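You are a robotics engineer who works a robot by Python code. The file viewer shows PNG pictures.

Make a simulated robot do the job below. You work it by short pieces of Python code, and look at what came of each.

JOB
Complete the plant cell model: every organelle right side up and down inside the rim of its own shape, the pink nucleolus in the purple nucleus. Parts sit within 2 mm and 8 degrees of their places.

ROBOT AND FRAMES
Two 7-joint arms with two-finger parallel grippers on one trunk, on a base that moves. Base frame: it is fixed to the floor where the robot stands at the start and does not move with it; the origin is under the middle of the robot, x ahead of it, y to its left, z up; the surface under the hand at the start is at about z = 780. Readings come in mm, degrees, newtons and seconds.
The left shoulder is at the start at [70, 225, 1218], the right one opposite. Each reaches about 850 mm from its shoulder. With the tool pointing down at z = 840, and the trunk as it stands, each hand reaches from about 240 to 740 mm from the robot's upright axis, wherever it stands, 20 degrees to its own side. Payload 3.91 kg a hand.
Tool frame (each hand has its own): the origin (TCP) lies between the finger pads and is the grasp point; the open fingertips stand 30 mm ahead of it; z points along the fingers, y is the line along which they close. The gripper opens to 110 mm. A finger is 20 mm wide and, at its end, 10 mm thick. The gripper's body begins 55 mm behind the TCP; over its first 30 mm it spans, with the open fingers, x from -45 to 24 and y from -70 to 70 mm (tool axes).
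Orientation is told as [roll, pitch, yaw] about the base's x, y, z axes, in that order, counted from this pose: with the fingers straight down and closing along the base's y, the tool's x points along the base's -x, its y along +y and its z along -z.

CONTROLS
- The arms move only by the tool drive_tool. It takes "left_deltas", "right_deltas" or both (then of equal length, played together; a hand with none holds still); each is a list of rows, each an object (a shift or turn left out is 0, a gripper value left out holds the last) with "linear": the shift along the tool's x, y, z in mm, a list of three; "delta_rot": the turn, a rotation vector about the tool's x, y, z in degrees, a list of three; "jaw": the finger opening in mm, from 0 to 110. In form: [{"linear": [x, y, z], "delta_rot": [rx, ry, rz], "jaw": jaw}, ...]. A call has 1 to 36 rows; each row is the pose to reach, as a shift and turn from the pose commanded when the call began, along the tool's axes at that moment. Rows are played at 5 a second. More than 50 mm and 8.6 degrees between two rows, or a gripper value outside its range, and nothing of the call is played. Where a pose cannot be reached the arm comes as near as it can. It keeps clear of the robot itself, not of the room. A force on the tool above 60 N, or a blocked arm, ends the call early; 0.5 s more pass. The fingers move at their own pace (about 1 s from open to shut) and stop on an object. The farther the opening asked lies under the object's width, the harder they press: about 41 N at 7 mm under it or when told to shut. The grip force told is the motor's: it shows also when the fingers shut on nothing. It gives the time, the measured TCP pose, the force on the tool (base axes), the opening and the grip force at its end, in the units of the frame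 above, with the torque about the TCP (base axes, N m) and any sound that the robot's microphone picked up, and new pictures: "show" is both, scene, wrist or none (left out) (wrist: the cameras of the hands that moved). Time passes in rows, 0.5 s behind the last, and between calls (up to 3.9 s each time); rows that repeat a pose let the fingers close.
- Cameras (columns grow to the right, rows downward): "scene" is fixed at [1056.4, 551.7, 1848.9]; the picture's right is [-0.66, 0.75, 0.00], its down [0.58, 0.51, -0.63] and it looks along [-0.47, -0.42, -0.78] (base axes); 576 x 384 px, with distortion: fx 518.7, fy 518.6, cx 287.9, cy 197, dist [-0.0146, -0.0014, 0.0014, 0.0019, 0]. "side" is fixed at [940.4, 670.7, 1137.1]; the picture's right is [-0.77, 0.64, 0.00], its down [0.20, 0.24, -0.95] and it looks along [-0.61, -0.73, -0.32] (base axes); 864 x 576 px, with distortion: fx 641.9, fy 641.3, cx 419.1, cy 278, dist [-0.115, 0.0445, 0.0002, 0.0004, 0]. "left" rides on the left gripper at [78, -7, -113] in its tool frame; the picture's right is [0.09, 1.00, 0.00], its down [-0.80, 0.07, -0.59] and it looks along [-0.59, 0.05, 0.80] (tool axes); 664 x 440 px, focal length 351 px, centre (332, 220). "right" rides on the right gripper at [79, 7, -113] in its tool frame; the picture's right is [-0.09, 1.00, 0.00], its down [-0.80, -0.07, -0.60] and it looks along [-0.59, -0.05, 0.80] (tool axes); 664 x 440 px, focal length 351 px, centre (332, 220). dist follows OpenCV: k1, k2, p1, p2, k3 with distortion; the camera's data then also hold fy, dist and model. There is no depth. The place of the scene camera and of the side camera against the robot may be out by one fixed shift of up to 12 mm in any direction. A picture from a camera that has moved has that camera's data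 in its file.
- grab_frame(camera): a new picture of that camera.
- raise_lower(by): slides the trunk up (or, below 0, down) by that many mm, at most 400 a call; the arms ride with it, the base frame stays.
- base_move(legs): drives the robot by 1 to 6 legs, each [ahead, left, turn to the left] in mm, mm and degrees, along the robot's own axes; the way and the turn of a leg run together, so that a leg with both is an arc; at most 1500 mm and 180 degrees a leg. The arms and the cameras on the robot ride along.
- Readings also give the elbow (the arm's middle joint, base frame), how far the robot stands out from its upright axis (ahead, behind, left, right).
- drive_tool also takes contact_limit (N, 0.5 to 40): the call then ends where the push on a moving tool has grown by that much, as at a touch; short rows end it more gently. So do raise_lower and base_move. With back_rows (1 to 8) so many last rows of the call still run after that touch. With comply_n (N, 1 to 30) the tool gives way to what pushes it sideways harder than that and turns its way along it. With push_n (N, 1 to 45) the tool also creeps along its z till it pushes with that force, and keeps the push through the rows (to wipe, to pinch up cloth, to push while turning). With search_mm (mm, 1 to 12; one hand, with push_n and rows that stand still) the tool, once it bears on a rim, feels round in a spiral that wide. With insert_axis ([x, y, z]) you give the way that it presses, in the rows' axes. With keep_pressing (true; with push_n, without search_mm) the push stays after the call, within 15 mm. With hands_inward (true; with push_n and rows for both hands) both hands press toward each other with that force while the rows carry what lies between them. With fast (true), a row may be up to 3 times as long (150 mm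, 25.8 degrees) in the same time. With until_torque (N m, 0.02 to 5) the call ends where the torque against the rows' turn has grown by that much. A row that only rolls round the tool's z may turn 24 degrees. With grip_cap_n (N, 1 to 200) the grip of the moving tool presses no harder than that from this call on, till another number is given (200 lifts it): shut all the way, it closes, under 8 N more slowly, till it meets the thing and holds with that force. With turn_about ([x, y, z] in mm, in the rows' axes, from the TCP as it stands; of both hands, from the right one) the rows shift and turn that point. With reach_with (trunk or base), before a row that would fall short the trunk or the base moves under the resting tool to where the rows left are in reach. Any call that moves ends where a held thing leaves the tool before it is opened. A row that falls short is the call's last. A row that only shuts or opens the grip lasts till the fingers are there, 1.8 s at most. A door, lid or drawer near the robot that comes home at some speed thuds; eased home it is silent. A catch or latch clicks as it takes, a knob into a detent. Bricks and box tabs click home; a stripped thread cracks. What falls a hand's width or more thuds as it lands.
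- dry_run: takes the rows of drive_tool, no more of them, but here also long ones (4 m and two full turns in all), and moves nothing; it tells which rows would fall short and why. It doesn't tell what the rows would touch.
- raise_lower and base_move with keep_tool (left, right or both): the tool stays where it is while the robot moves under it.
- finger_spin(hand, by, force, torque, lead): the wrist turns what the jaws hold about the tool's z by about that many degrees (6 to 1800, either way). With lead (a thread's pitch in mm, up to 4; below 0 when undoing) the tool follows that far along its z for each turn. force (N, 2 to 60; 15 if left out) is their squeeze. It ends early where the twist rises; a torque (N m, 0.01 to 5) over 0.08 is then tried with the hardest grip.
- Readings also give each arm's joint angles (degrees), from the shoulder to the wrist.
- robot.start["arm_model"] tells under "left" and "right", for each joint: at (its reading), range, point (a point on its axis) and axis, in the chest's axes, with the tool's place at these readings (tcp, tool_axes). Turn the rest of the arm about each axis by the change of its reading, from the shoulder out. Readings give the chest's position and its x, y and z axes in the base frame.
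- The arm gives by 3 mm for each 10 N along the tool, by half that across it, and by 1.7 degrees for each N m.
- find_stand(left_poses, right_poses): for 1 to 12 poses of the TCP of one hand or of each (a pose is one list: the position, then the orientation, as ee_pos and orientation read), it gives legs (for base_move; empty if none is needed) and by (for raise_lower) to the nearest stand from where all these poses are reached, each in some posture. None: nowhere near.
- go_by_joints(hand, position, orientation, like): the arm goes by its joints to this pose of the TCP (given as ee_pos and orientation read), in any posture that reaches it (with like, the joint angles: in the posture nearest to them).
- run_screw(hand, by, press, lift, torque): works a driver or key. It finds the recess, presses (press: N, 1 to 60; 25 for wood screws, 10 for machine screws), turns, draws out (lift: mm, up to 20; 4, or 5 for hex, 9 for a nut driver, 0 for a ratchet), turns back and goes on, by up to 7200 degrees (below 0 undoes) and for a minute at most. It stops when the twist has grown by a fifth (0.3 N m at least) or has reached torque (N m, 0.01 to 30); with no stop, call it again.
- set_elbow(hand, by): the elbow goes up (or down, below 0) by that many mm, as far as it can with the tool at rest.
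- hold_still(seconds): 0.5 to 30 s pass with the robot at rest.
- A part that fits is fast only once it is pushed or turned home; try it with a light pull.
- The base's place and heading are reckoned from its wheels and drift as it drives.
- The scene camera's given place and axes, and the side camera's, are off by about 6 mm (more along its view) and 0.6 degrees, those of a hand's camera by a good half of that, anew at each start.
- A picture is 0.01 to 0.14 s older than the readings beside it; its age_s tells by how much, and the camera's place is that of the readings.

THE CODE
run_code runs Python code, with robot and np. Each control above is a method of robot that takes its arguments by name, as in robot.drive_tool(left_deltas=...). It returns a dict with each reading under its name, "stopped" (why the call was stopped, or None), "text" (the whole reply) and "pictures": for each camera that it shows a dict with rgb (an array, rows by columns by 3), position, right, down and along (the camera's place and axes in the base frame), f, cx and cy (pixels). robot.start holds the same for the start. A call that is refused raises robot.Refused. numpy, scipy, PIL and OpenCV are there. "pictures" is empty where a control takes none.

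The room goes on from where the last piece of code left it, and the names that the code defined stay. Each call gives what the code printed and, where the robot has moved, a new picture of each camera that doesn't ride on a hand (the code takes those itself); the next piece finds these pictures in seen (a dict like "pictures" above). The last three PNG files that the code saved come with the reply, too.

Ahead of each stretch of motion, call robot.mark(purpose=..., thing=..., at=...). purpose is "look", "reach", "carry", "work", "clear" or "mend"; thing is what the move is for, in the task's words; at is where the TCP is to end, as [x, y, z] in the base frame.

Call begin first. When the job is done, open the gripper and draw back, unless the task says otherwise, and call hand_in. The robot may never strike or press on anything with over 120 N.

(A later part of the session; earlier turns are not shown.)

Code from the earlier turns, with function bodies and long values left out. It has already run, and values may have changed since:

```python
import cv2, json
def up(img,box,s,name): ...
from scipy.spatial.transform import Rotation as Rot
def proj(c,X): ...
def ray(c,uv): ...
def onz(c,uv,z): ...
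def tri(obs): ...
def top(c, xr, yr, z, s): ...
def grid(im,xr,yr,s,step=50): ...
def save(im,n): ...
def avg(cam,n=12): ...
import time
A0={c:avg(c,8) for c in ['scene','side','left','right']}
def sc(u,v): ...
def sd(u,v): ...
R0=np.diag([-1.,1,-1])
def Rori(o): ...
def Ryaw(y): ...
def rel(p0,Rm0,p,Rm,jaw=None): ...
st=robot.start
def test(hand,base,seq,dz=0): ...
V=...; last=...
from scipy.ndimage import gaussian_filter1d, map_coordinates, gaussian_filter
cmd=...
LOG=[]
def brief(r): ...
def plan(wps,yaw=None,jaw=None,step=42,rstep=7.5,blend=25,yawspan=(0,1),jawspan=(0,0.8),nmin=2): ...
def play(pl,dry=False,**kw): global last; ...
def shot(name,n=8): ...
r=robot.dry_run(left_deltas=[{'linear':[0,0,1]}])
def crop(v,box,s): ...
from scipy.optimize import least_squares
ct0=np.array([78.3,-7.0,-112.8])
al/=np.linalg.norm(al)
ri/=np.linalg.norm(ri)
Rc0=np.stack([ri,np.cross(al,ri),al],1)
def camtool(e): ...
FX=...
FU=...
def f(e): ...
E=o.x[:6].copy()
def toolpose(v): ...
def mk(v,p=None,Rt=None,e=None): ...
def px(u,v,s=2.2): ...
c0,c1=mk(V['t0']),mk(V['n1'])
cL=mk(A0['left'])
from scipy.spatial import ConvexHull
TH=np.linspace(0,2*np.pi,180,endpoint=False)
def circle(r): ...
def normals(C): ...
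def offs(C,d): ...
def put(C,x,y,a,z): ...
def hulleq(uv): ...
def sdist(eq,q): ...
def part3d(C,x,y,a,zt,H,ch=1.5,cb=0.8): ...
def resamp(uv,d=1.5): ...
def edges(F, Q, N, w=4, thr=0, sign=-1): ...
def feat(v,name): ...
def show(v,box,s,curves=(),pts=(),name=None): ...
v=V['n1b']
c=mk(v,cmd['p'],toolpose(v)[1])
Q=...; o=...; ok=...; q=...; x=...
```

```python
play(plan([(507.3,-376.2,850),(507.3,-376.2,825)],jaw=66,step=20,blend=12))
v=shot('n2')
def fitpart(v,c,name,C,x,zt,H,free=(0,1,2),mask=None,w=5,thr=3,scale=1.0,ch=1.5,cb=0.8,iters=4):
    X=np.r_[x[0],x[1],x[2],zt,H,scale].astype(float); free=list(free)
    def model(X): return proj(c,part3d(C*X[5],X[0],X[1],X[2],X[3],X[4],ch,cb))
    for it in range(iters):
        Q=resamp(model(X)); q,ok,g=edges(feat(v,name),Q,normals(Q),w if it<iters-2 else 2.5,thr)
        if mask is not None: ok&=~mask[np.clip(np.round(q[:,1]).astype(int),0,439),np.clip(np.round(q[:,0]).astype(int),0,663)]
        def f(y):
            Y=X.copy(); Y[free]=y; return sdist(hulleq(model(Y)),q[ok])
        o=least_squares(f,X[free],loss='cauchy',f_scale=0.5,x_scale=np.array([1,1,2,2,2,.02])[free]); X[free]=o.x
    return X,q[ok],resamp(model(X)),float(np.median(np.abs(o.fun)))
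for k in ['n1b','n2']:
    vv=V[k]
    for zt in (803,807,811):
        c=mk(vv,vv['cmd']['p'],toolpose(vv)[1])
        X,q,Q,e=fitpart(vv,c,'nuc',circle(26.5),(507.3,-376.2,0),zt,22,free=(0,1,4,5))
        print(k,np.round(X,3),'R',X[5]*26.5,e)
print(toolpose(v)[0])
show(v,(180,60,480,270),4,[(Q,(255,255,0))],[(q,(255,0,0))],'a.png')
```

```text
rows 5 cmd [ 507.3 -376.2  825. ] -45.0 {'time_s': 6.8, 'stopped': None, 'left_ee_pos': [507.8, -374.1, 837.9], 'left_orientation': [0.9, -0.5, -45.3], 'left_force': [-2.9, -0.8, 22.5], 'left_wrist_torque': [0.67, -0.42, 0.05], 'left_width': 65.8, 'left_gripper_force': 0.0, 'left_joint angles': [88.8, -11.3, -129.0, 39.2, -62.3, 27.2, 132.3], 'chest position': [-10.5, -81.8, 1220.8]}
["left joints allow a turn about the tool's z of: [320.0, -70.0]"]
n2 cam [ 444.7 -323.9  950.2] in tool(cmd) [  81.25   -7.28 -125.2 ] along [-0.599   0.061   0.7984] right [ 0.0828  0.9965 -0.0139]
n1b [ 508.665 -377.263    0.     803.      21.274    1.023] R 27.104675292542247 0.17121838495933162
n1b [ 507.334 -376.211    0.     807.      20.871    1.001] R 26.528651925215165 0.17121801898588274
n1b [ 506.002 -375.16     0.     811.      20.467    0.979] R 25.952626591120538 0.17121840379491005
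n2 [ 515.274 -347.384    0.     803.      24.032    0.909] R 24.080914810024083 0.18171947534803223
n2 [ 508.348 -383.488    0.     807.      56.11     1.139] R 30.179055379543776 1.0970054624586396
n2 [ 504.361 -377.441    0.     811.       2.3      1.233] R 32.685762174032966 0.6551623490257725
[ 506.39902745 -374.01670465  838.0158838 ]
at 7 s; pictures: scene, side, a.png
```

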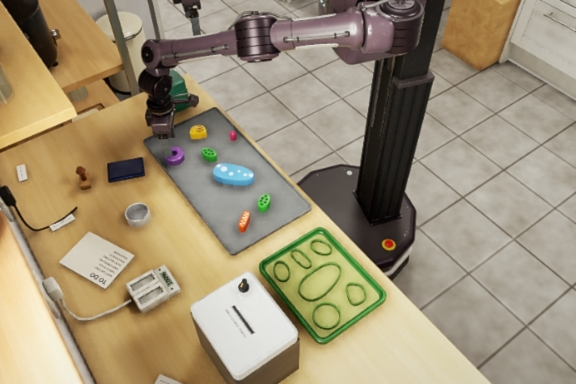

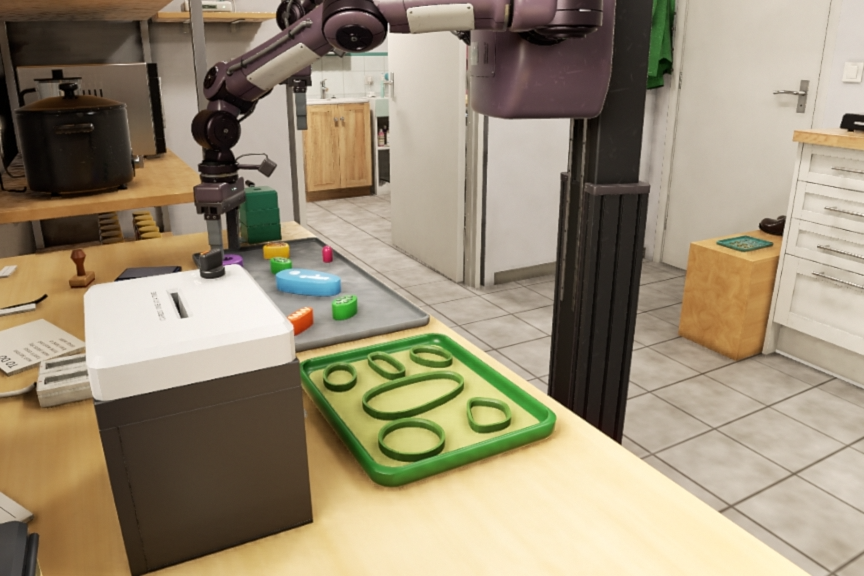

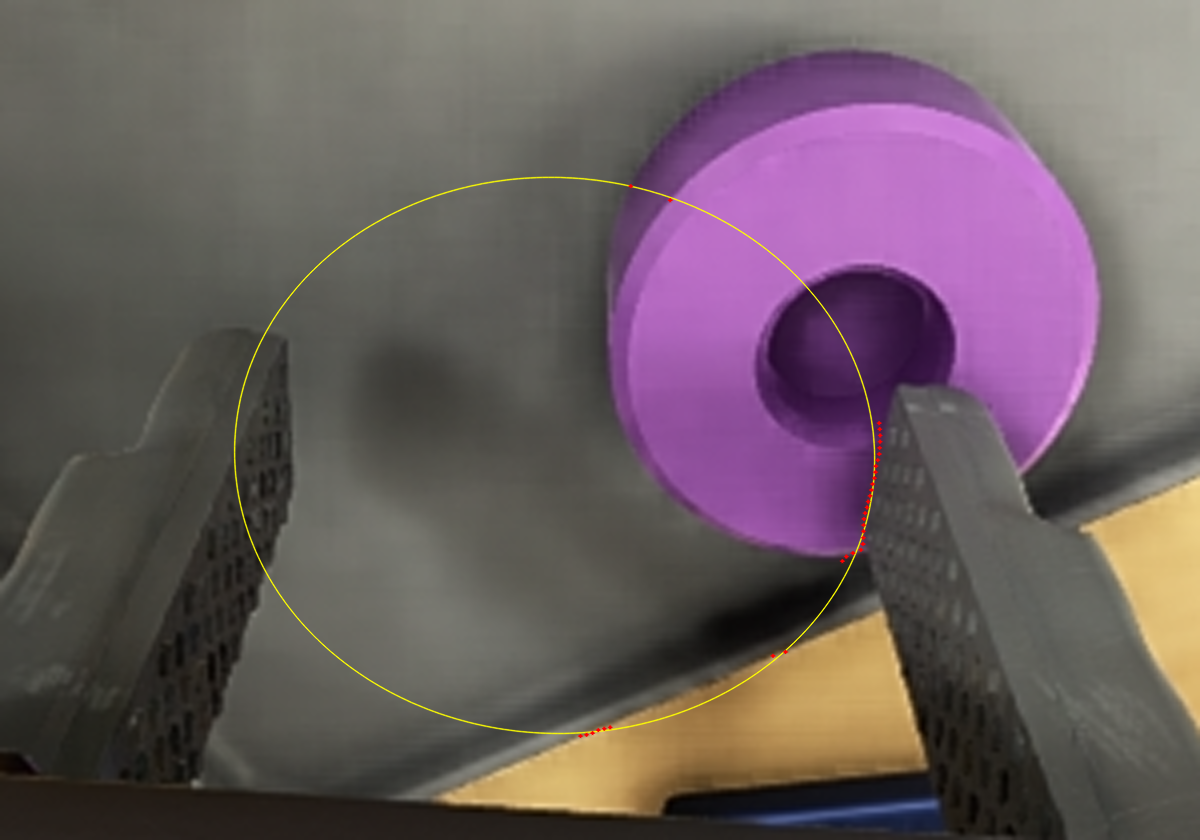

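```python
print(last['text'])
keep=dict(cmd); cmd.update(LOG[0][0])
pl=plan([(507.3,-376.2,850),(507.3,-376.2,825)],jaw=66,step=20,blend=12)
for p,y,j in pl: print(np.round(p,1),y,j,rel(cmd['p'],cmd['R'],p,Ryaw(y),j))
cmd.update(keep)
xr=(430,580);yr=(-480,-290)
save(np.hstack([grid(top(mk(V[k]),xr,yr,807,4),xr,yr,4,20) for k in ['n1b','n2']]),'a.png')
up(V['n2']['rgb'],(0,0,664,300),2.2,'b.png')
s2=avg('scene',6); d2=avg('side',6)
save(np.vstack([np.hstack([crop(A0['scene'],(130,100,230,180),7),crop(s2,(130,100,230,180),7)]),np.hstack([crop(A0['side'],(180,215,280,285),7),crop(d2,(180,215,280,285),7)])]),'c.png')
```

```text
time_s: 6.8
left_ee_pos: [507.8, -374.1, 837.9]
left_orientation: [0.9, -0.5, -45.3]
left_force: [-2.9, -0.8, 22.5]
left_wrist_torque: [0.67, -0.42, 0.05]
left_width: 65.8
left_gripper_force: 0.0
left_joint angles: [88.8, -11.3, -129.0, 39.2, -62.3, 27.2, 132.3]
left_elbow: [377.2, -126.8, 1201.9]
right_ee_pos: [256.8, -520.6, 1032.0]
right_orientation: [0.1, 0.0, -29.6]
right_force: [0.7, -0.7, 0.0]
right_wrist_torque: [0.0, 0.0, 0.03]
right_width: 110.2
right_gripper_force: 0.2
right_joint angles: [-36.4, 139.3, 34.6, 113.7, -61.3, 28.7, 151.2]
right_elbow: [-17.3, -547.7, 1400.4]
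left joints allow a turn about the tool's z of: [320.0, -70.0]
trunk travel left (down, up): [-713.0, 227.0]
robot x, y, heading: [-10.6, -80.6, -29.5]
stands out: [645.0, 265.0, 287.0, 495.0]
chest position: [-10.5, -81.8, 1220.8]
chest axes: [[0.87, -0.4931, -0.0011], [0.4931, 0.87, 0.002], [0.0, -0.0022, 1.0]]
[ 503.6 -377.7  875.6] -45.0 66 {'linear': [-0.2576535045091172, 0.628674551002214, 4.372524965637012], 'delta_rot': [0.0, 0.0, 0.0], 'jaw': 66.0}
[ 505.5 -377.   862.5] -45.0 66 {'linear': [-1.030614018036469, 2.514698204009017, 17.49009986254805], 'delta_rot': [0.0, 0.0, 0.0], 'jaw': 66.0}
[ 507.2 -376.2  842.7] -45.0 66 {'linear': [-1.740529467523701, 4.246891900757841, 37.30074331515232], 'delta_rot': [0.0, 0.0, 0.0], 'jaw': 66.0}
[ 507.3 -376.2  829.4] -45.0 66 {'linear': [-1.7677669529663684, 4.313351365237956, 50.57500377462509], 'delta_rot': [0.0, 0.0, 0.0], 'jaw': 66.0}
[ 507.3 -376.2  825. ] -45.0 66 {'linear': [-1.7677669529663684, 4.313351365237956, 55.0], 'delta_rot': [0.0, 0.0, 0.0], 'jaw': 66.0}
at 7 s; pictures: a.png, b.png, c.png
```

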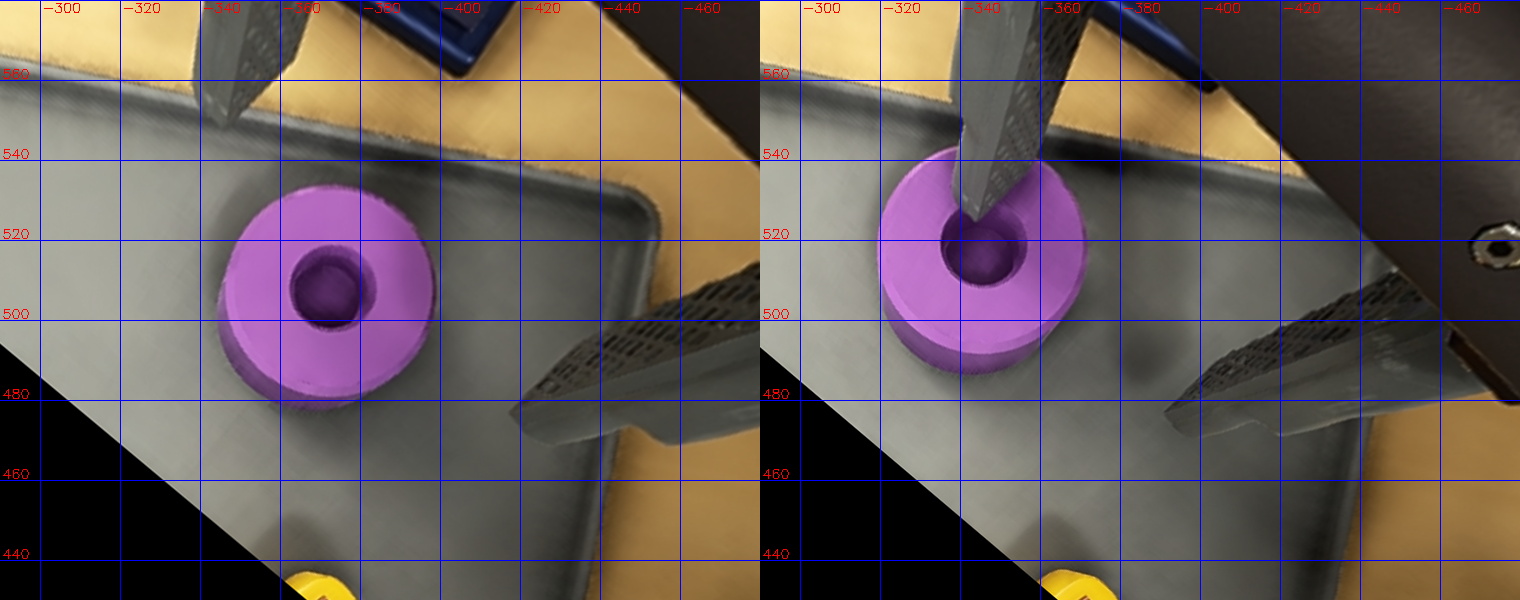

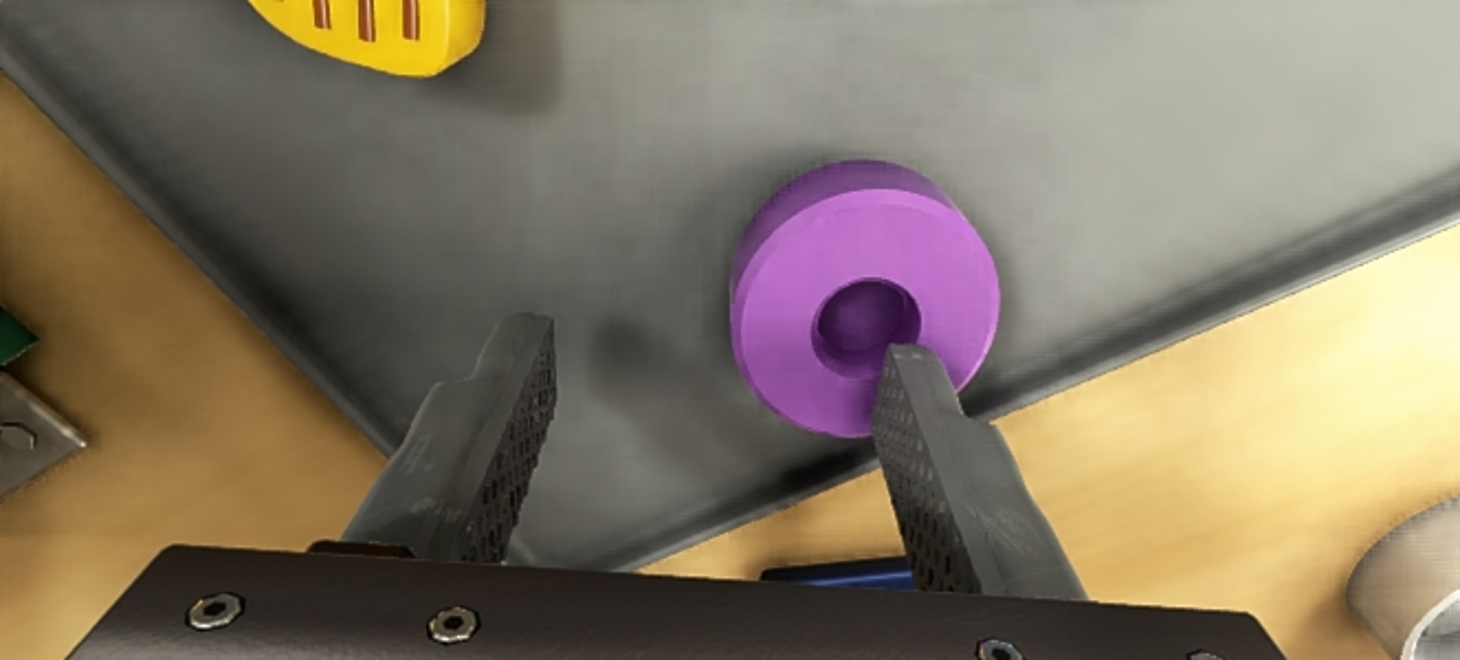

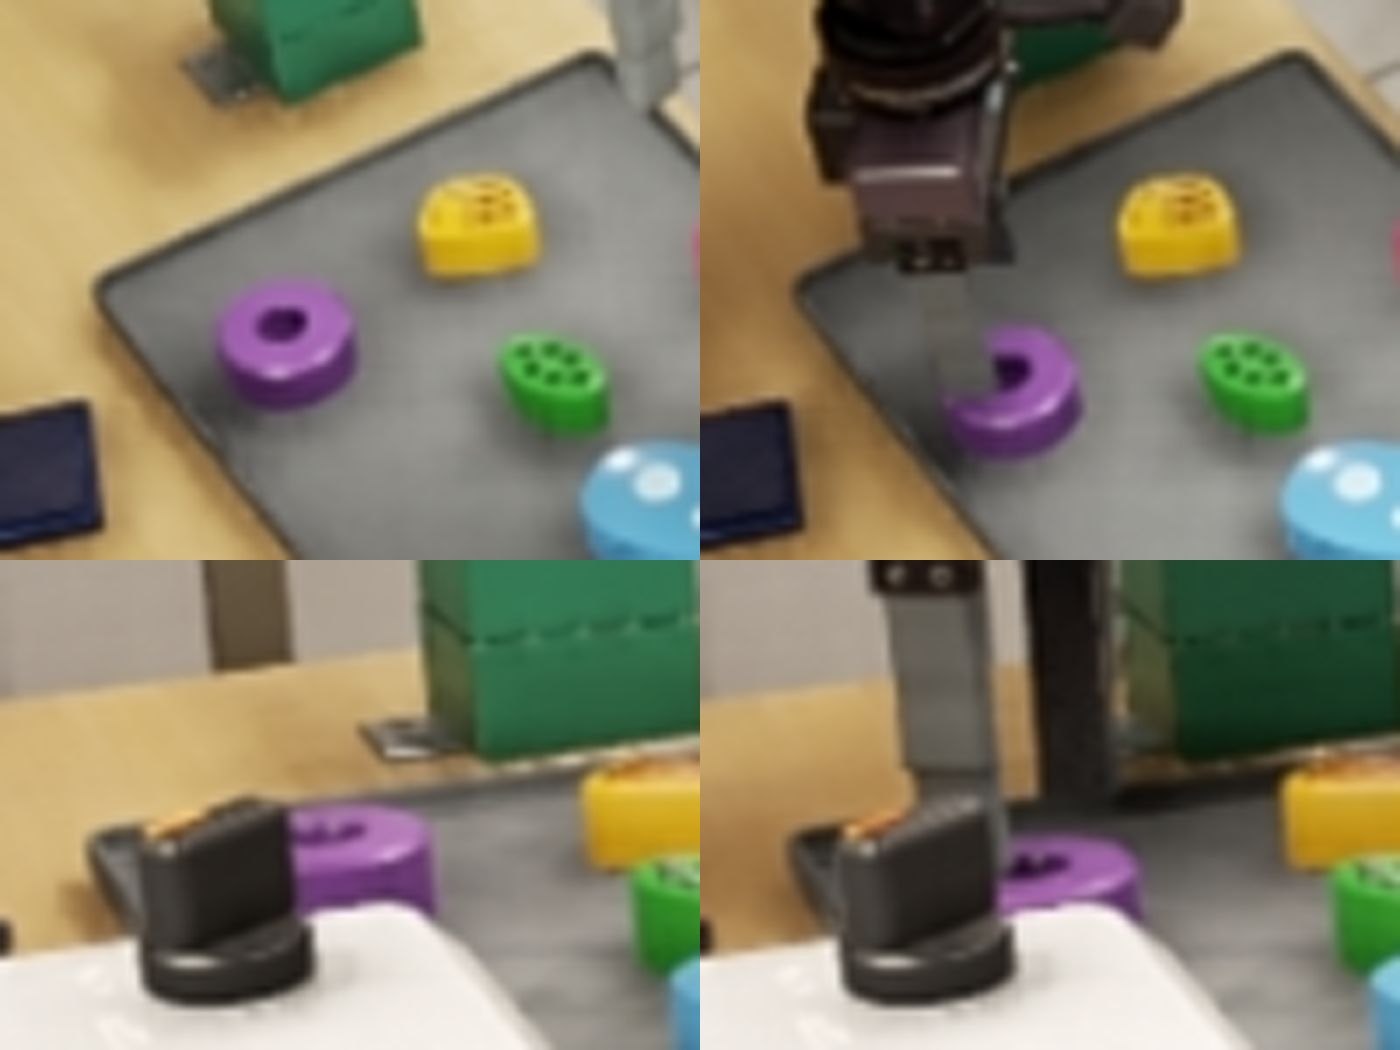

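```python
robot.mark(purpose='mend',thing='purple nucleus',at=[518,-347,858])
play(plan([(507.3,-376.2,857),(518,-347,858)],yaw=-20,jaw=76,step=14,blend=12,yawspan=(0.35,1),jawspan=(0.4,1)))
v=shot('n3'); print(toolpose(v)[0])
c=mk(v,cmd['p'],toolpose(v)[1])
X,q,Q,e=fitpart(v,c,'nuc',circle(26.5),(518,-347,0),807.5,23,free=(0,1,4,5),w=9,ch=2,cb=1.5,iters=5)
print(np.round(X,3),'R',X[5]*26.5,e)
show(v,(180,40,480,250),4,[(Q,(255,255,0))],[(q,(255,0,0))],'a.png');
```

```text
rows 9 cmd [ 518. -347.  858.] -20.0 {'time_s': 9.0, 'stopped': None, 'left_ee_pos': [518.7, -345.0, 859.5], 'left_orientation': [-0.1, -0.2, -20.1], 'left_force': [-0.5, -0.2, 0.7], 'left_wrist_torque': [-0.02, -0.02, 0.0], 'left_width': 75.8, 'left_gripper_force': 0.0, 'left_joint angles': [90.7, -0.6, -116.6, 50.2, -68.9, 16.8, 153.2], 'chest position': [-5.5, -84.2, 1220.0]}
["left joints allow a turn about the tool's z of: [350.0, -30.0]"]
n3 cam [ 441.7 -324.8  973. ] in tool(cmd) [  79.29   -5.23 -115.  ] along [-0.5975  0.0492  0.8003] right [0.0839 0.9965 0.0014]
[ 518.03685911 -345.63403899  860.56176469]
[ 519.343 -346.983    0.     807.5     22.722    0.993] R 26.3068910016552 0.1062753203548823
at 9 s; pictures: scene, side, a.png
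```

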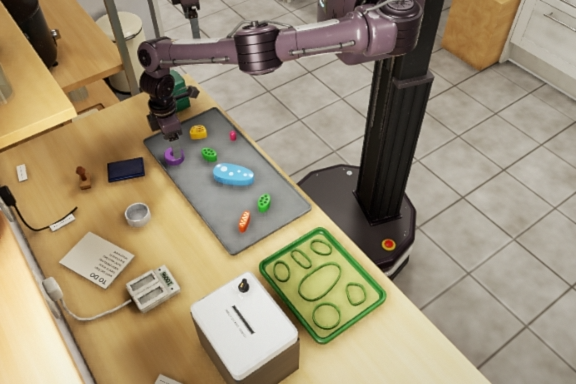

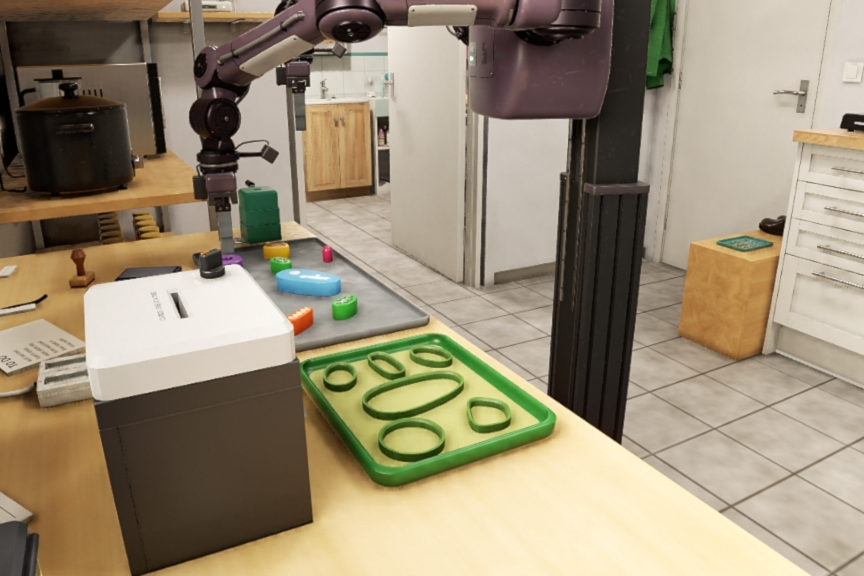

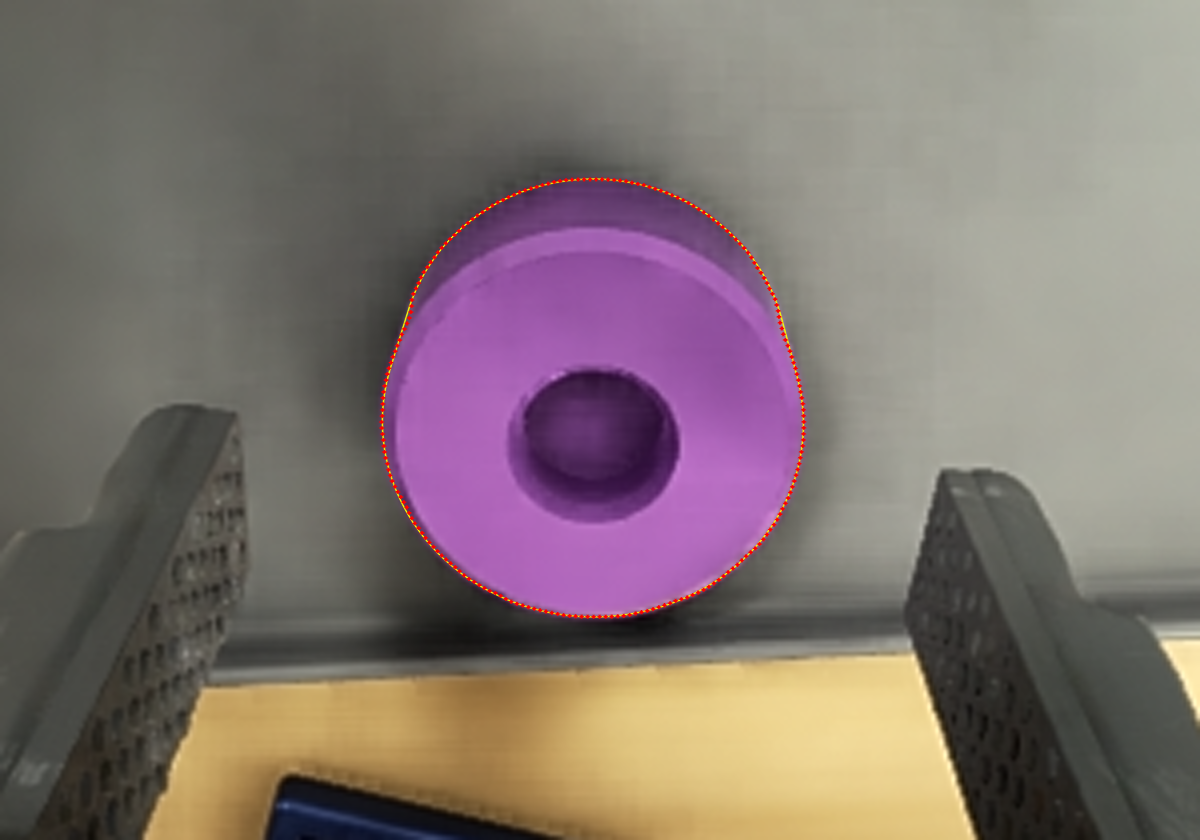

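```python
def fmask(w,grow=2):
    c=camtool(E); m=np.zeros((440,664),np.uint8)
    for s in(-1,1):
        for (t,z0,z1,hx) in[(10,30,-50,10),(18,8,-55,11)]:
            X=np.array([[x,s*(w/2+y),z] for x in(-hx,hx) for y in(0,t) for z in(z0,z1)])
            cv2.fillConvexPoly(m,cv2.convexHull(np.round(proj(c,X)).astype(np.int32)),1)
    cv2.fillConvexPoly(m,np.array([[0,243],[664,283],[664,440],[0,440]]),1)
    return cv2.dilate(m,np.ones((2*grow+1,2*grow+1),np.uint8))>0
def cc(v): return mk(v,v['cmd']['p'],toolpose(v)[1])
def grip(j,**kw): return play([(cmd['p'],cmd['yaw'],j)],**kw)
robot.mark(purpose='reach',thing='purple nucleus',at=[519.3,-347,824.5])
r=play(plan([(519.3,-347,824.5)],step=9),contact_limit=5)
v=shot('n4')
X,q,Q,e=fitpart(v,cc(v),'nuc',circle(26.5),(519.3,-347,0),807.5,23,free=(0,1,4,5),w=7,ch=2,cb=1.5,mask=fmask(76))
print(np.round(X,3),'R',X[5]*26.5,e,len(q))
show(v,(180,40,480,250),3,[(Q,(255,255,0))],[(q,(255,0,0))],'a.png')
if r['stopped'] is None and np.hypot(X[0]-519.3,X[1]+347)<2.5 and e<0.3 and len(q)>150:
    grip(0,grip_cap_n=25)
    v=shot('n5')
    X,q,Q,e=fitpart(v,cc(v),'nuc',circle(26.5),(519.3,-347,0),807.5,23,free=(0,1,4,5),w=7,ch=2,cb=1.5,mask=fmask(last['left_width']))
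    print(np.round(X,3),'R',X[5]*26.5,e,len(q))
    show(v,(220,70,440,240),6,[(Q,(255,255,0))],[(q,(255,0,0))],'b.png')
```

```text
rows 7 cmd [ 519.3 -347.   824.5] -20.0 {'time_s': 11.0, 'stopped': None, 'left_ee_pos': [520.6, -345.1, 826.0], 'left_orientation': [-0.1, -0.3, -20.3], 'left_force': [-0.3, 0.0, 0.4], 'left_wrist_torque': [-0.02, 0.0, 0.02], 'left_width': 75.8, 'left_gripper_force': 0.1, 'left_joint angles': [86.4, -2.7, -118.2, 45.0, -66.5, 16.4, 151.4], 'chest position': [-5.4, -84.2, 1220.0]}
["left joints allow a turn about the tool's z of: [340.0, -40.0]"]
n4 cam [ 443.1 -324.9  938.7] in tool(cmd) [  79.16   -5.29 -114.2 ] along [-0.5953  0.0467  0.8021] right [0.0817 0.9967 0.0027]
[ 517.853 -347.309    0.     807.5     22.747    0.988] R 26.168860826647954 0.11301024131648774 263
rows 1 cmd [ 519.3 -347.   824.5] -20.0 {'time_s': 12.6, 'stopped': None, 'left_ee_pos': [520.8, -345.3, 826.3], 'left_orientation': [0.2, -0.1, -20.3], 'left_force': [0.7, 0.3, -0.1], 'left_wrist_torque': [-0.05, -0.03, 0.0], 'left_width': 52.9, 'left_gripper_force': 22.5, 'left_joint angles': [86.3, -3.2, -118.5, 44.1, -66.8, 16.9, 151.0], 'chest position': [-5.4, -84.1, 1220.0]}
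["left joints allow a turn about the tool's z of: [340.0, -40.0]"]
n5 cam [ 445.3 -326.   940.1] in tool(cmd) [  76.72   -5.58 -115.6 ] along [-0.5926  0.0517  0.8039] right [ 0.0826  0.9965 -0.003 ]
[ 518.355 -346.573    0.     807.5     23.155    0.988] R 26.180912129455805 0.1528668992810367 202
at 13 s; pictures: scene, side, a.png, b.png
```

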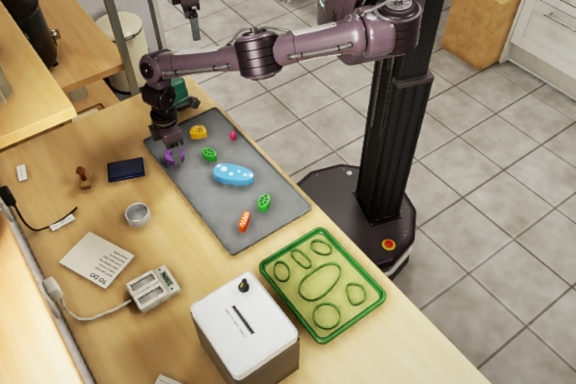

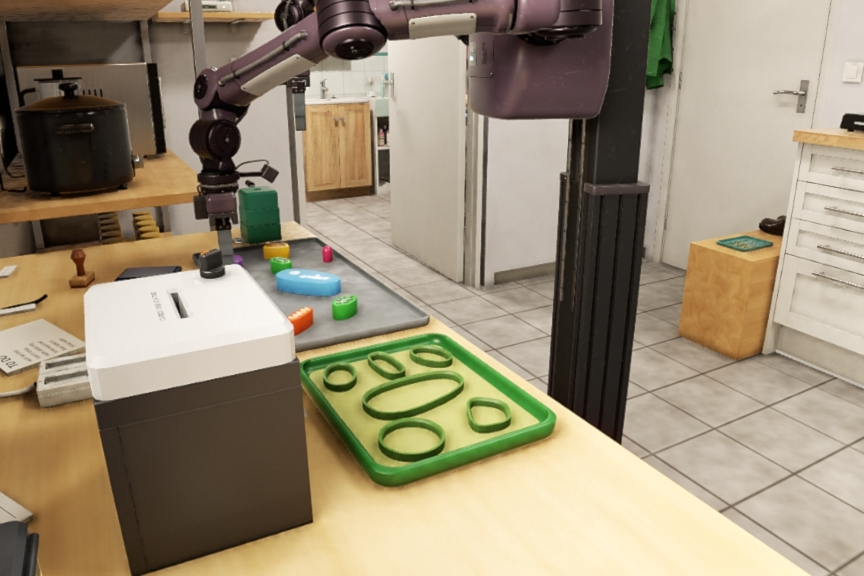

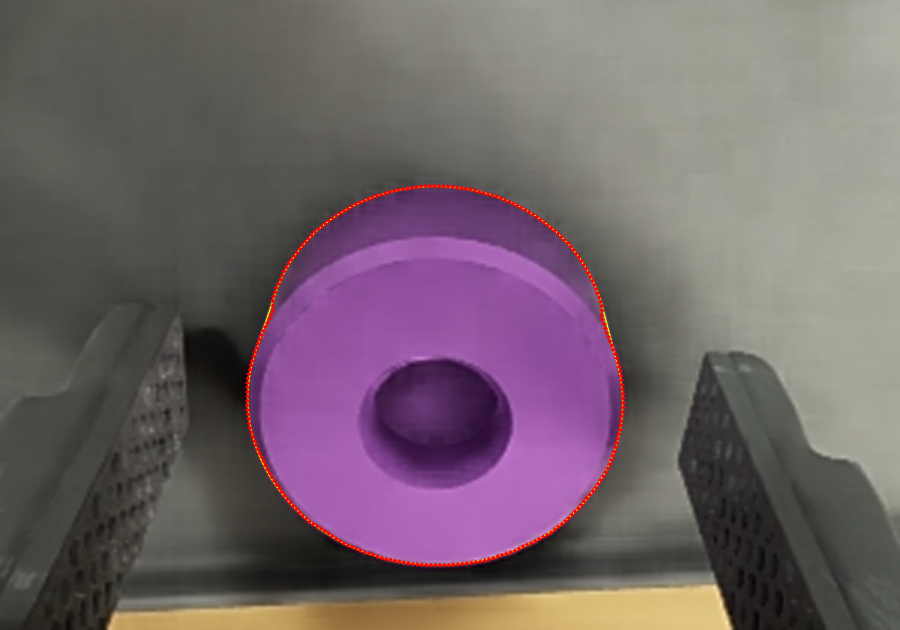

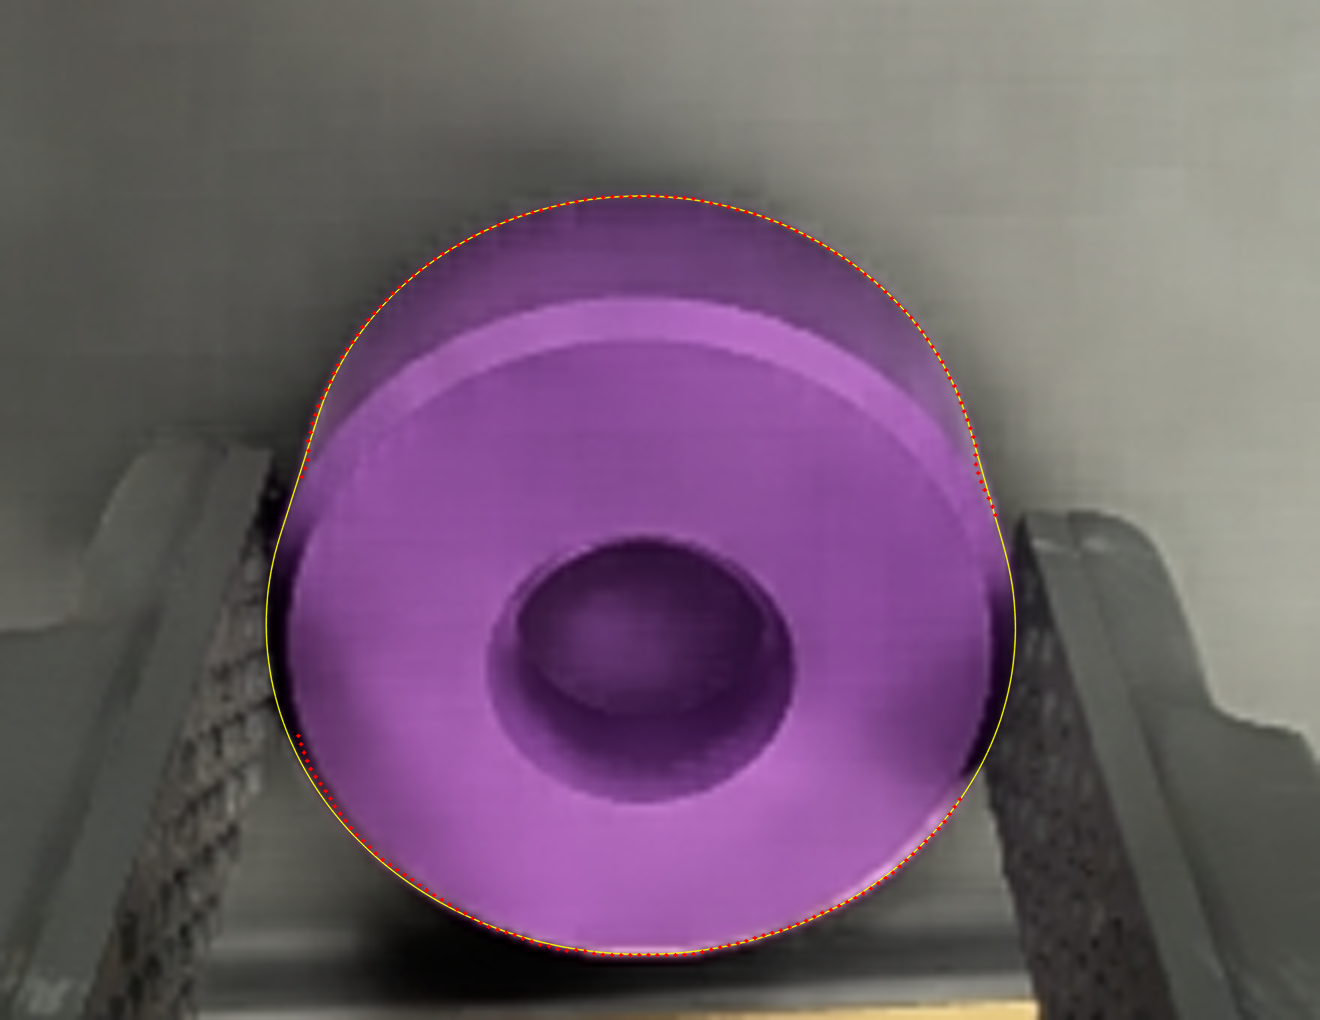

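```python
robot.mark(purpose='carry',thing='purple nucleus',at=[610,268,828])
play(plan([(519.3,-347,895),(555,140,895)],yaw=-12,blend=[(45,110)],yawspan=(0.1,1)),dry=True)
v=shot('p1',10)
up(v['rgb'],(0,0,664,300),2.2,'a.png')
xr=(460,680);yr=(50,350)
save(grid(top(cc(v),xr,yr,792,4.5),xr,yr,4.5),'b.png')
```

```text
rows 16 cmd [555. 140. 895.] -12.0 {'time_s': 16.9, 'stopped': None, 'left_ee_pos': [558.3, 141.6, 895.6], 'left_orientation': [0.0, 0.0, -12.2], 'left_force': [0.4, -0.4, -1.0], 'left_wrist_torque': [0.05, 0.02, -0.02], 'left_width': 52.9, 'left_gripper_force': 22.4, 'left_joint angles': [108.3, 86.5, -119.7, 101.3, -78.5, -1.2, 121.7], 'chest position': [-5.3, -79.6, 1217.2]}
["left joints allow a turn about the tool's z of: [290.0, -50.0]"]
p1 cam [ 481.9  150.  1008.4] in tool(cmd) [  73.58   -5.42 -113.4 ] along [-0.592   0.0489  0.8044] right [8.280e-02 9.966e-01 3.000e-04]
at 17 s; pictures: scene, side, a.png, b.png
```

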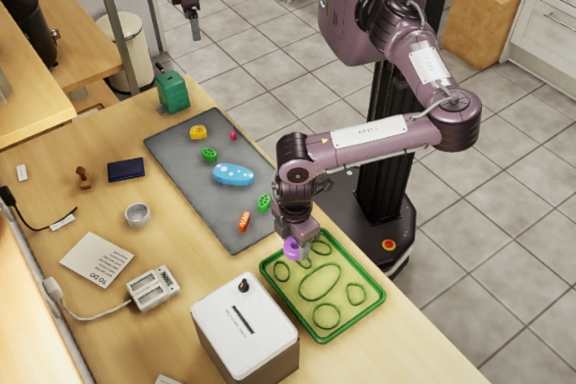

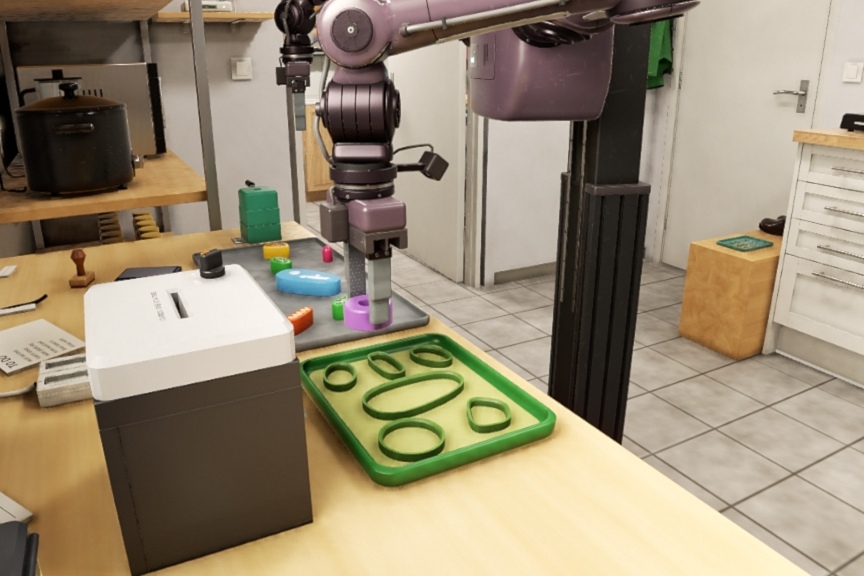

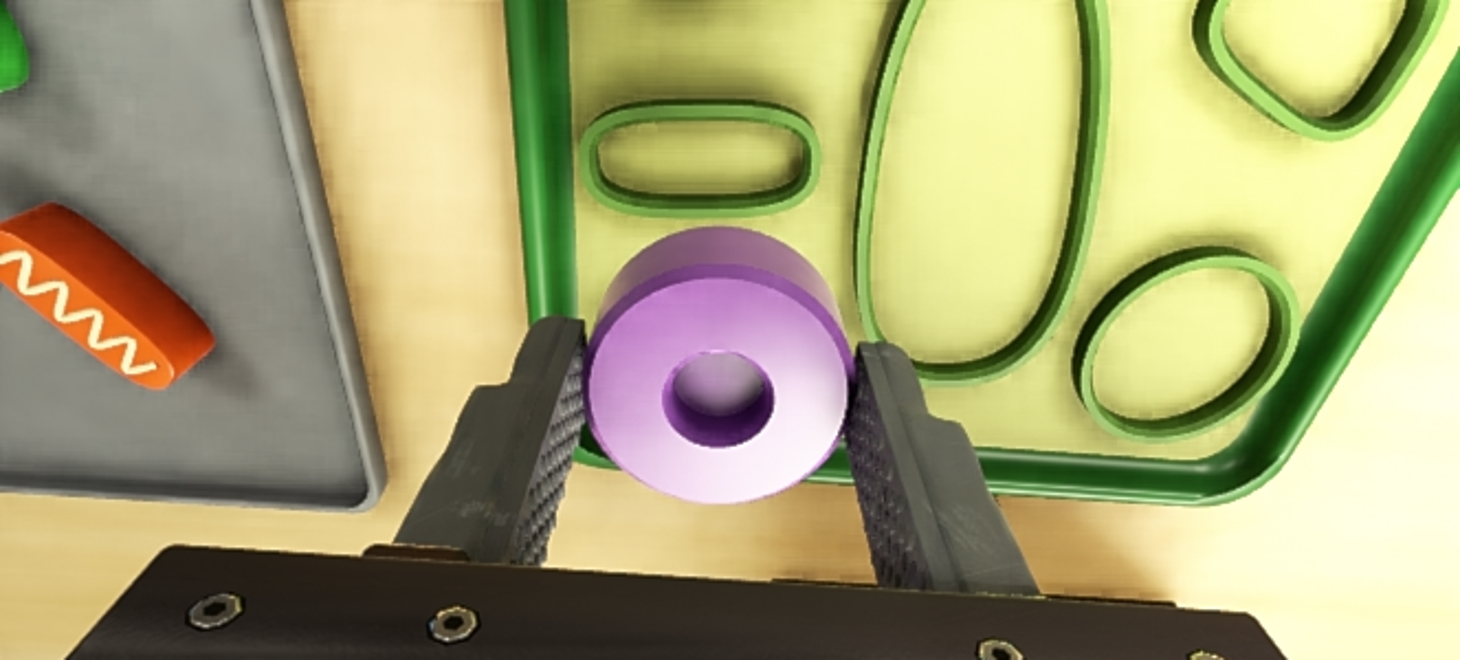

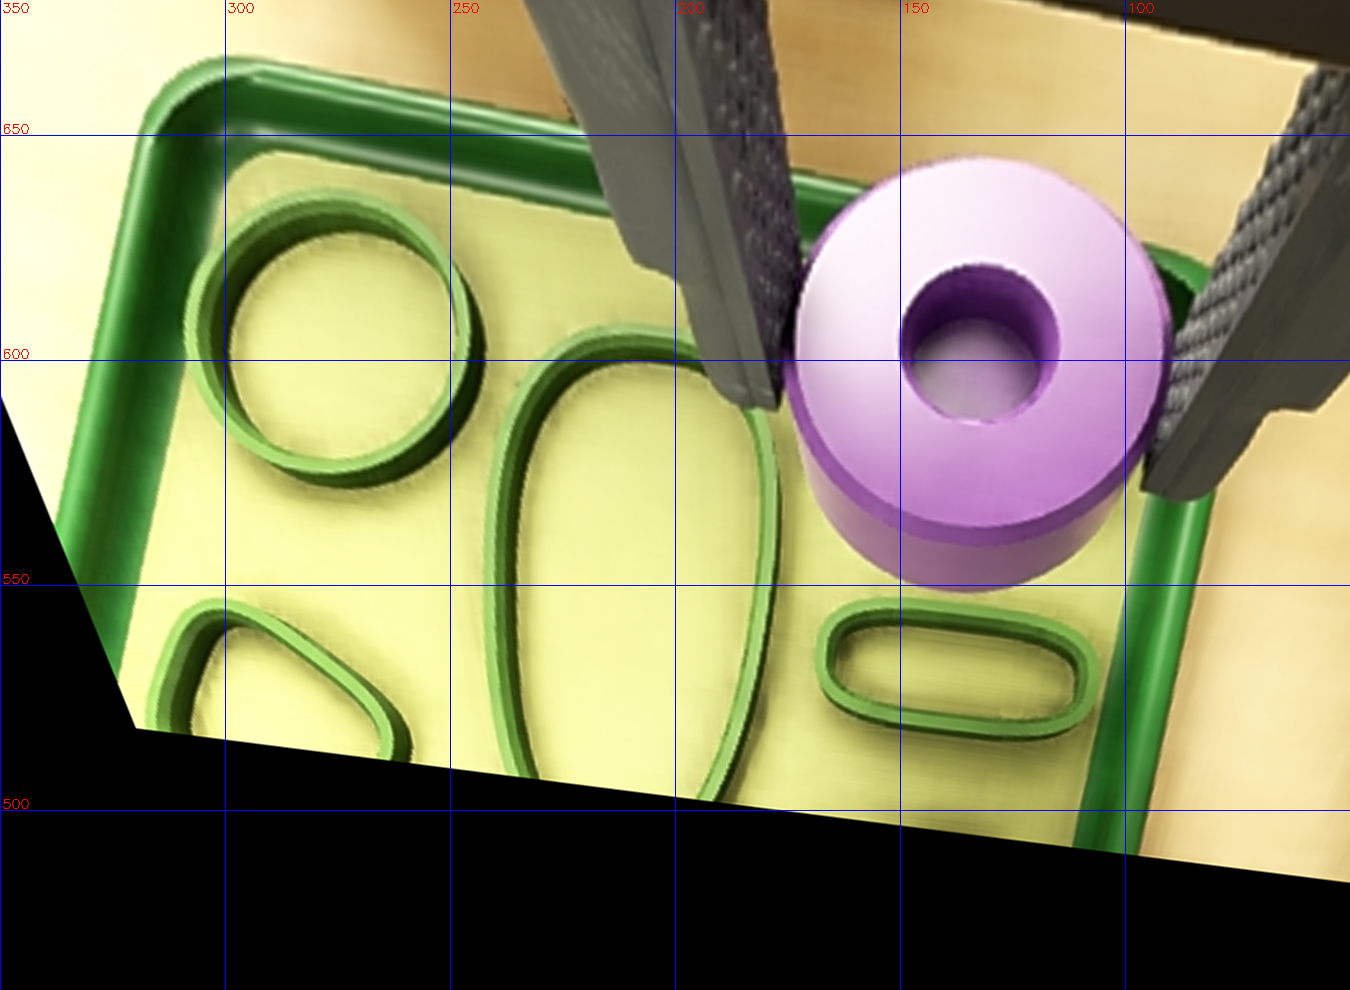

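```python
def shape(a,b,n,tp,N=120):
    t=np.linspace(0,2*np.pi,N,endpoint=False); c,s=np.cos(t),np.sin(t)
    r=(np.abs(c)**n+np.abs(s)**n)**(-1/n); x,y=r*c,r*s
    return np.stack([a*x,b*y*(1+tp*x)],1)
# x,y,angle,a,b,n,taper
RIM={'nuc':[606,277,0,27,27,2,0],'vac':[548,208,-2,57,28,2.4,0.12],'gol':[521,290,-39,18,24,3,0.25],
     'mit':[532,137,84,27,11,3,0],'chA':[588,123,55,24,15,2,0],'chB':[476,150,106,24,15,2,0]}
RIM={k:np.array(x,float) for k,x in RIM.items()}
G=dict(zt=792.,h=8.,t=3.,ch=1.5,cl=1.2)
def rimcurves(c,r,G):
    C=shape(*r[3:]); N=normals(C); x,y,a=r[:3]; zt=G['zt']; zb=zt-G['h']; cl=G['cl']
    P_=lambda d,z:proj(c,put(C+d*N,x,y,a,z))
    return dict(outer=np.vstack([P_(cl+G['t'],zt),P_(cl+G['t'],zb)]),it=P_(cl,zt-G['ch']),it2=P_(cl+G['ch'],zt),ib=P_(cl,zb))
def rimres(c,r,G,qo,qi,bias=0):
    k=rimcurves(c,r,G); out=[]
    if len(qo): out.append(sdist(hulleq(k['outer']),qo)+bias)
    if len(qi): out.append(np.max([sdist(hulleq(k[n]),qi) for n in('it','it2','ib')],0)-bias)
    return np.concatenate(out) if out else np.zeros(0)
def samp(F,q): return np.stack([map_coordinates(F[...,i],[q[:,1],q[:,0]],order=1,mode='nearest') for i in range(3)],1)
def rimedges(c,r,G,w,mask=None,d=2.0,off=2.5):
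    k=rimcurves(c,r,G); F=c['fl'][...,0]; res=[]
    for side in('o','i'):
        if side=='o': Q=resamp(k['outer'],d); N=normals(Q)
        else:
            eqs={n:hulleq(k[n]) for n in('it','it2','ib')}; Qs=[];Ns=[]
            for n in eqs:
                Q=resamp(k[n],d); N=-normals(Q); g=np.max([sdist(e,Q) for e in eqs.values()],0)<0.01; Qs.append(Q[g]);Ns.append(N[g])
            Q=np.vstack(Qs);N=np.vstack(Ns)
        ins=(Q[:,0]>3)&(Q[:,1]>3)&(Q[:,0]<F.shape[1]-4)&(Q[:,1]<F.shape[0]-4); Q,N=Q[ins],N[ins]
        if not len(Q): res.append(Q); continue
        q,ok,g=edges(F,Q,N,w,8,sign=1)
        a=samp(c['fl'],q+off*N); b=samp(c['fl'],q-min(1.3,off)*N)
        ok&=(a[:,0]>0.82*a[:,1])&(a[:,0]<1.06*a[:,1])&(a[:,2]<0.85*a[:,1])&(b[:,1]>b[:,0]*1.04)&(b[:,1]>b[:,2]*1.25)
        if mask is not None: ok&=~mask[np.clip(np.round(q[:,1]).astype(int),0,F.shape[0]-1),np.clip(np.round(q[:,0]).astype(int),0,F.shape[1]-1)]
        res.append(q[ok])
    return res
def adj(c,d,piv=None):
    piv=c['position'] if piv is None else np.array(piv,float)
    Rd=Rot.from_rotvec(d[3:6],degrees=True).as_matrix()
    return {**c,'position':piv+Rd@(c['position']-piv)+d[:3],**{k:Rd@c[k] for k in('right','down','along')}}
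def coarse(c,names=None,rng=14,mask=None):
    F=gaussian_filter(c['fl'][...,1]-c['fl'][...,0],1.0)
    X=np.vstack([put(offs(shape(*RIM[k][3:]),G['cl']+G['t']/2),*RIM[k][:3],G['zt']-G['h']/2) for k in(names or RIM)])
    best=None
    for dx in np.arange(-rng,rng+.1,0.75):
        for dy in np.arange(-rng,rng+.1,0.75):
            uv=proj(c,X-[dx,dy,0]); s=np.clip(map_coordinates(F,[uv[:,1],uv[:,0]],order=1,cval=20),0,35).mean()
            if best is None or s>best[0]: best=(s,dx,dy)
    return np.array([best[1],best[2],0,0,0,0.])
PC=np.array([550,205,790.])
views={'p1':cc(V['p1']),'L0':mk(A0['left']),'side':A0['side'],'scene':A0['scene']}
masks={'p1':fmask(53),'L0':fmask(110),'side':None,'scene':None}
dv={'p1':np.zeros(6),'L0':coarse(views['L0']),'scene':coarse(views['scene'])}
s0=np.array([0,0,-10,0,0,0.]); dv['side']=s0+coarse(adj(views['side'],s0),rng=18)
print(dv)
FREE={'nuc':[0,1,3],'vac':range(7),'gol':range(7),'mit':range(7),'chA':range(7),'chB':range(7)}
bias={k:0. for k in views}
def pack(): return np.r_[np.concatenate([RIM[k][list(FREE[k])] for k in RIM]),G['zt'],G['h'],G['t'],np.concatenate([dv[k] for k in views]),[bias[k] for k in views]]
def unpack(x):
    R_={};i=0
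    for k in RIM:
        r=RIM[k].copy(); n=len(FREE[k]); r[list(FREE[k])]=x[i:i+n]; i+=n
        if k=='nuc': r[4]=r[3]
        R_[k]=r
    G_={**G,'zt':x[i],'h':x[i+1],'t':x[i+2]}; i+=3; d={}
    for k in views: d[k]=x[i:i+6]; i+=6
    return R_,G_,d,dict(zip(views,x[i:]))
SIG={'p1':[.05,.05,.5,.25,.25,.2],'L0':[8,8,.8,.3,.3,1],'side':[15,15,12,.7,.7,1.2],'scene':[15,15,12,.7,.7,1.2]}
def bundle(ws):
    global RIM,G,dv,bias,OBS
    for w in ws:
        OBS={(n,k):rimedges(adj(views[n],dv[n]),RIM[k],G,{'L0':min(w,2),'scene':1.5}.get(n,w),masks[n],off=1.5 if n in('L0','scene') else 2.5) for n in views for k in RIM}
        def f(x):
            R_,G_,d,b=unpack(x); cs={n:adj(views[n],d[n]) for n in views}
            r=np.concatenate([rimres(cs[n],R_[k],G_,*OBS[n,k],b[n]) for n,k in OBS])
            r=np.sign(r)*np.sqrt(np.log1p((r/0.5)**2))
            return np.r_[r,np.concatenate([d[n]/SIG[n] for n in views]),np.array(list(b.values()))/0.5]
        o=least_squares(f,pack(),x_scale='jac',max_nfev=8,diff_step=None); RIM,G,dv,bias=unpack(o.x)
    for n in views:
        r=np.concatenate([rimres(adj(views[n],dv[n]),RIM[k],G,*OBS[n,k],bias[n]) for k in RIM]); print(n,len(r),np.round(np.median(np.abs(r)),2),np.round(dv[n],2),round(bias[n],2))
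    for k in RIM: print(k,np.round(RIM[k],2))
    print(G)
np.set_printoptions(suppress=True,linewidth=160)
t=time.time(); bundle([5,3,2]); print(time.time()-t)
def showrims(c,n,box,s):
    cur=[];pts=[]
    for k in RIM:
        kk=rimcurves(c,RIM[k],G); cur+=[(resamp(kk['outer']),(0,0,255)),(kk['it'],(255,0,255)),(kk['ib'],(0,200,255))]
        if n: pts+=[(q,(255,0,0)) for q in OBS[n,k] if len(q)]
    return show(c,box,s,cur,pts)
save(showrims(adj(views['p1'],dv['p1']),'p1',(250,0,664,220),3.5),'a.png')
save(showrims(adj(views['side'],dv['side']),'side',(300,330,540,480),5),'b.png')
save(showrims(adj(views['L0'],dv['L0']),'L0',(295,20,500,195),5),'c.png')
```

```text
{'p1': array([0., 0., 0., 0., 0., 0.]), 'L0': array([-6.5 ,  1.75,  0.  ,  0.  ,  0.  ,  0.  ]), 'scene': array([-2.  ,  4.75,  0.  ,  0.  ,  0.  ,  0.  ]), 'side': array([  2.25,  17.25, -10.  ,   0.  ,   0.  ,   0.  ])}
p1 976 0.2 [ 0.   -0.    0.01  0.38 -0.49 -0.1 ] 0.42
L0 777 0.35 [-6.77  2.76  0.04  0.22 -0.44  0.4 ] 0.33
side 656 0.17 [ -5.18  13.7  -10.8   -0.06  -0.32   0.13] 0.15
scene 420 0.15 [-7.79 16.88 -5.55 -0.43 -0.07  0.41] 0.19
nuc [608.58 278.53   0.    25.92  25.92   2.     0.  ]
vac [549.26 212.25  -4.13  54.87  26.02   2.5    0.16]
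gol [520.77 294.06 -37.14  15.92  20.72   3.54   0.25]
mit [533.6  138.8   82.84  25.99   8.46   3.11   0.  ]
chA [590.36 127.64  57.39  22.61  12.96   2.06   0.05]
chB [477.39 153.84 103.6   22.82  13.26   2.07  -0.02]
{'zt': np.float64(792.4929607758728), 'h': np.float64(6.729243322304113), 't': np.float64(4.847661909775157), 'ch': 1.5, 'cl': 1.2}
27.8394296169281
at 17 s; pictures: a.png, b.png, c.png
```

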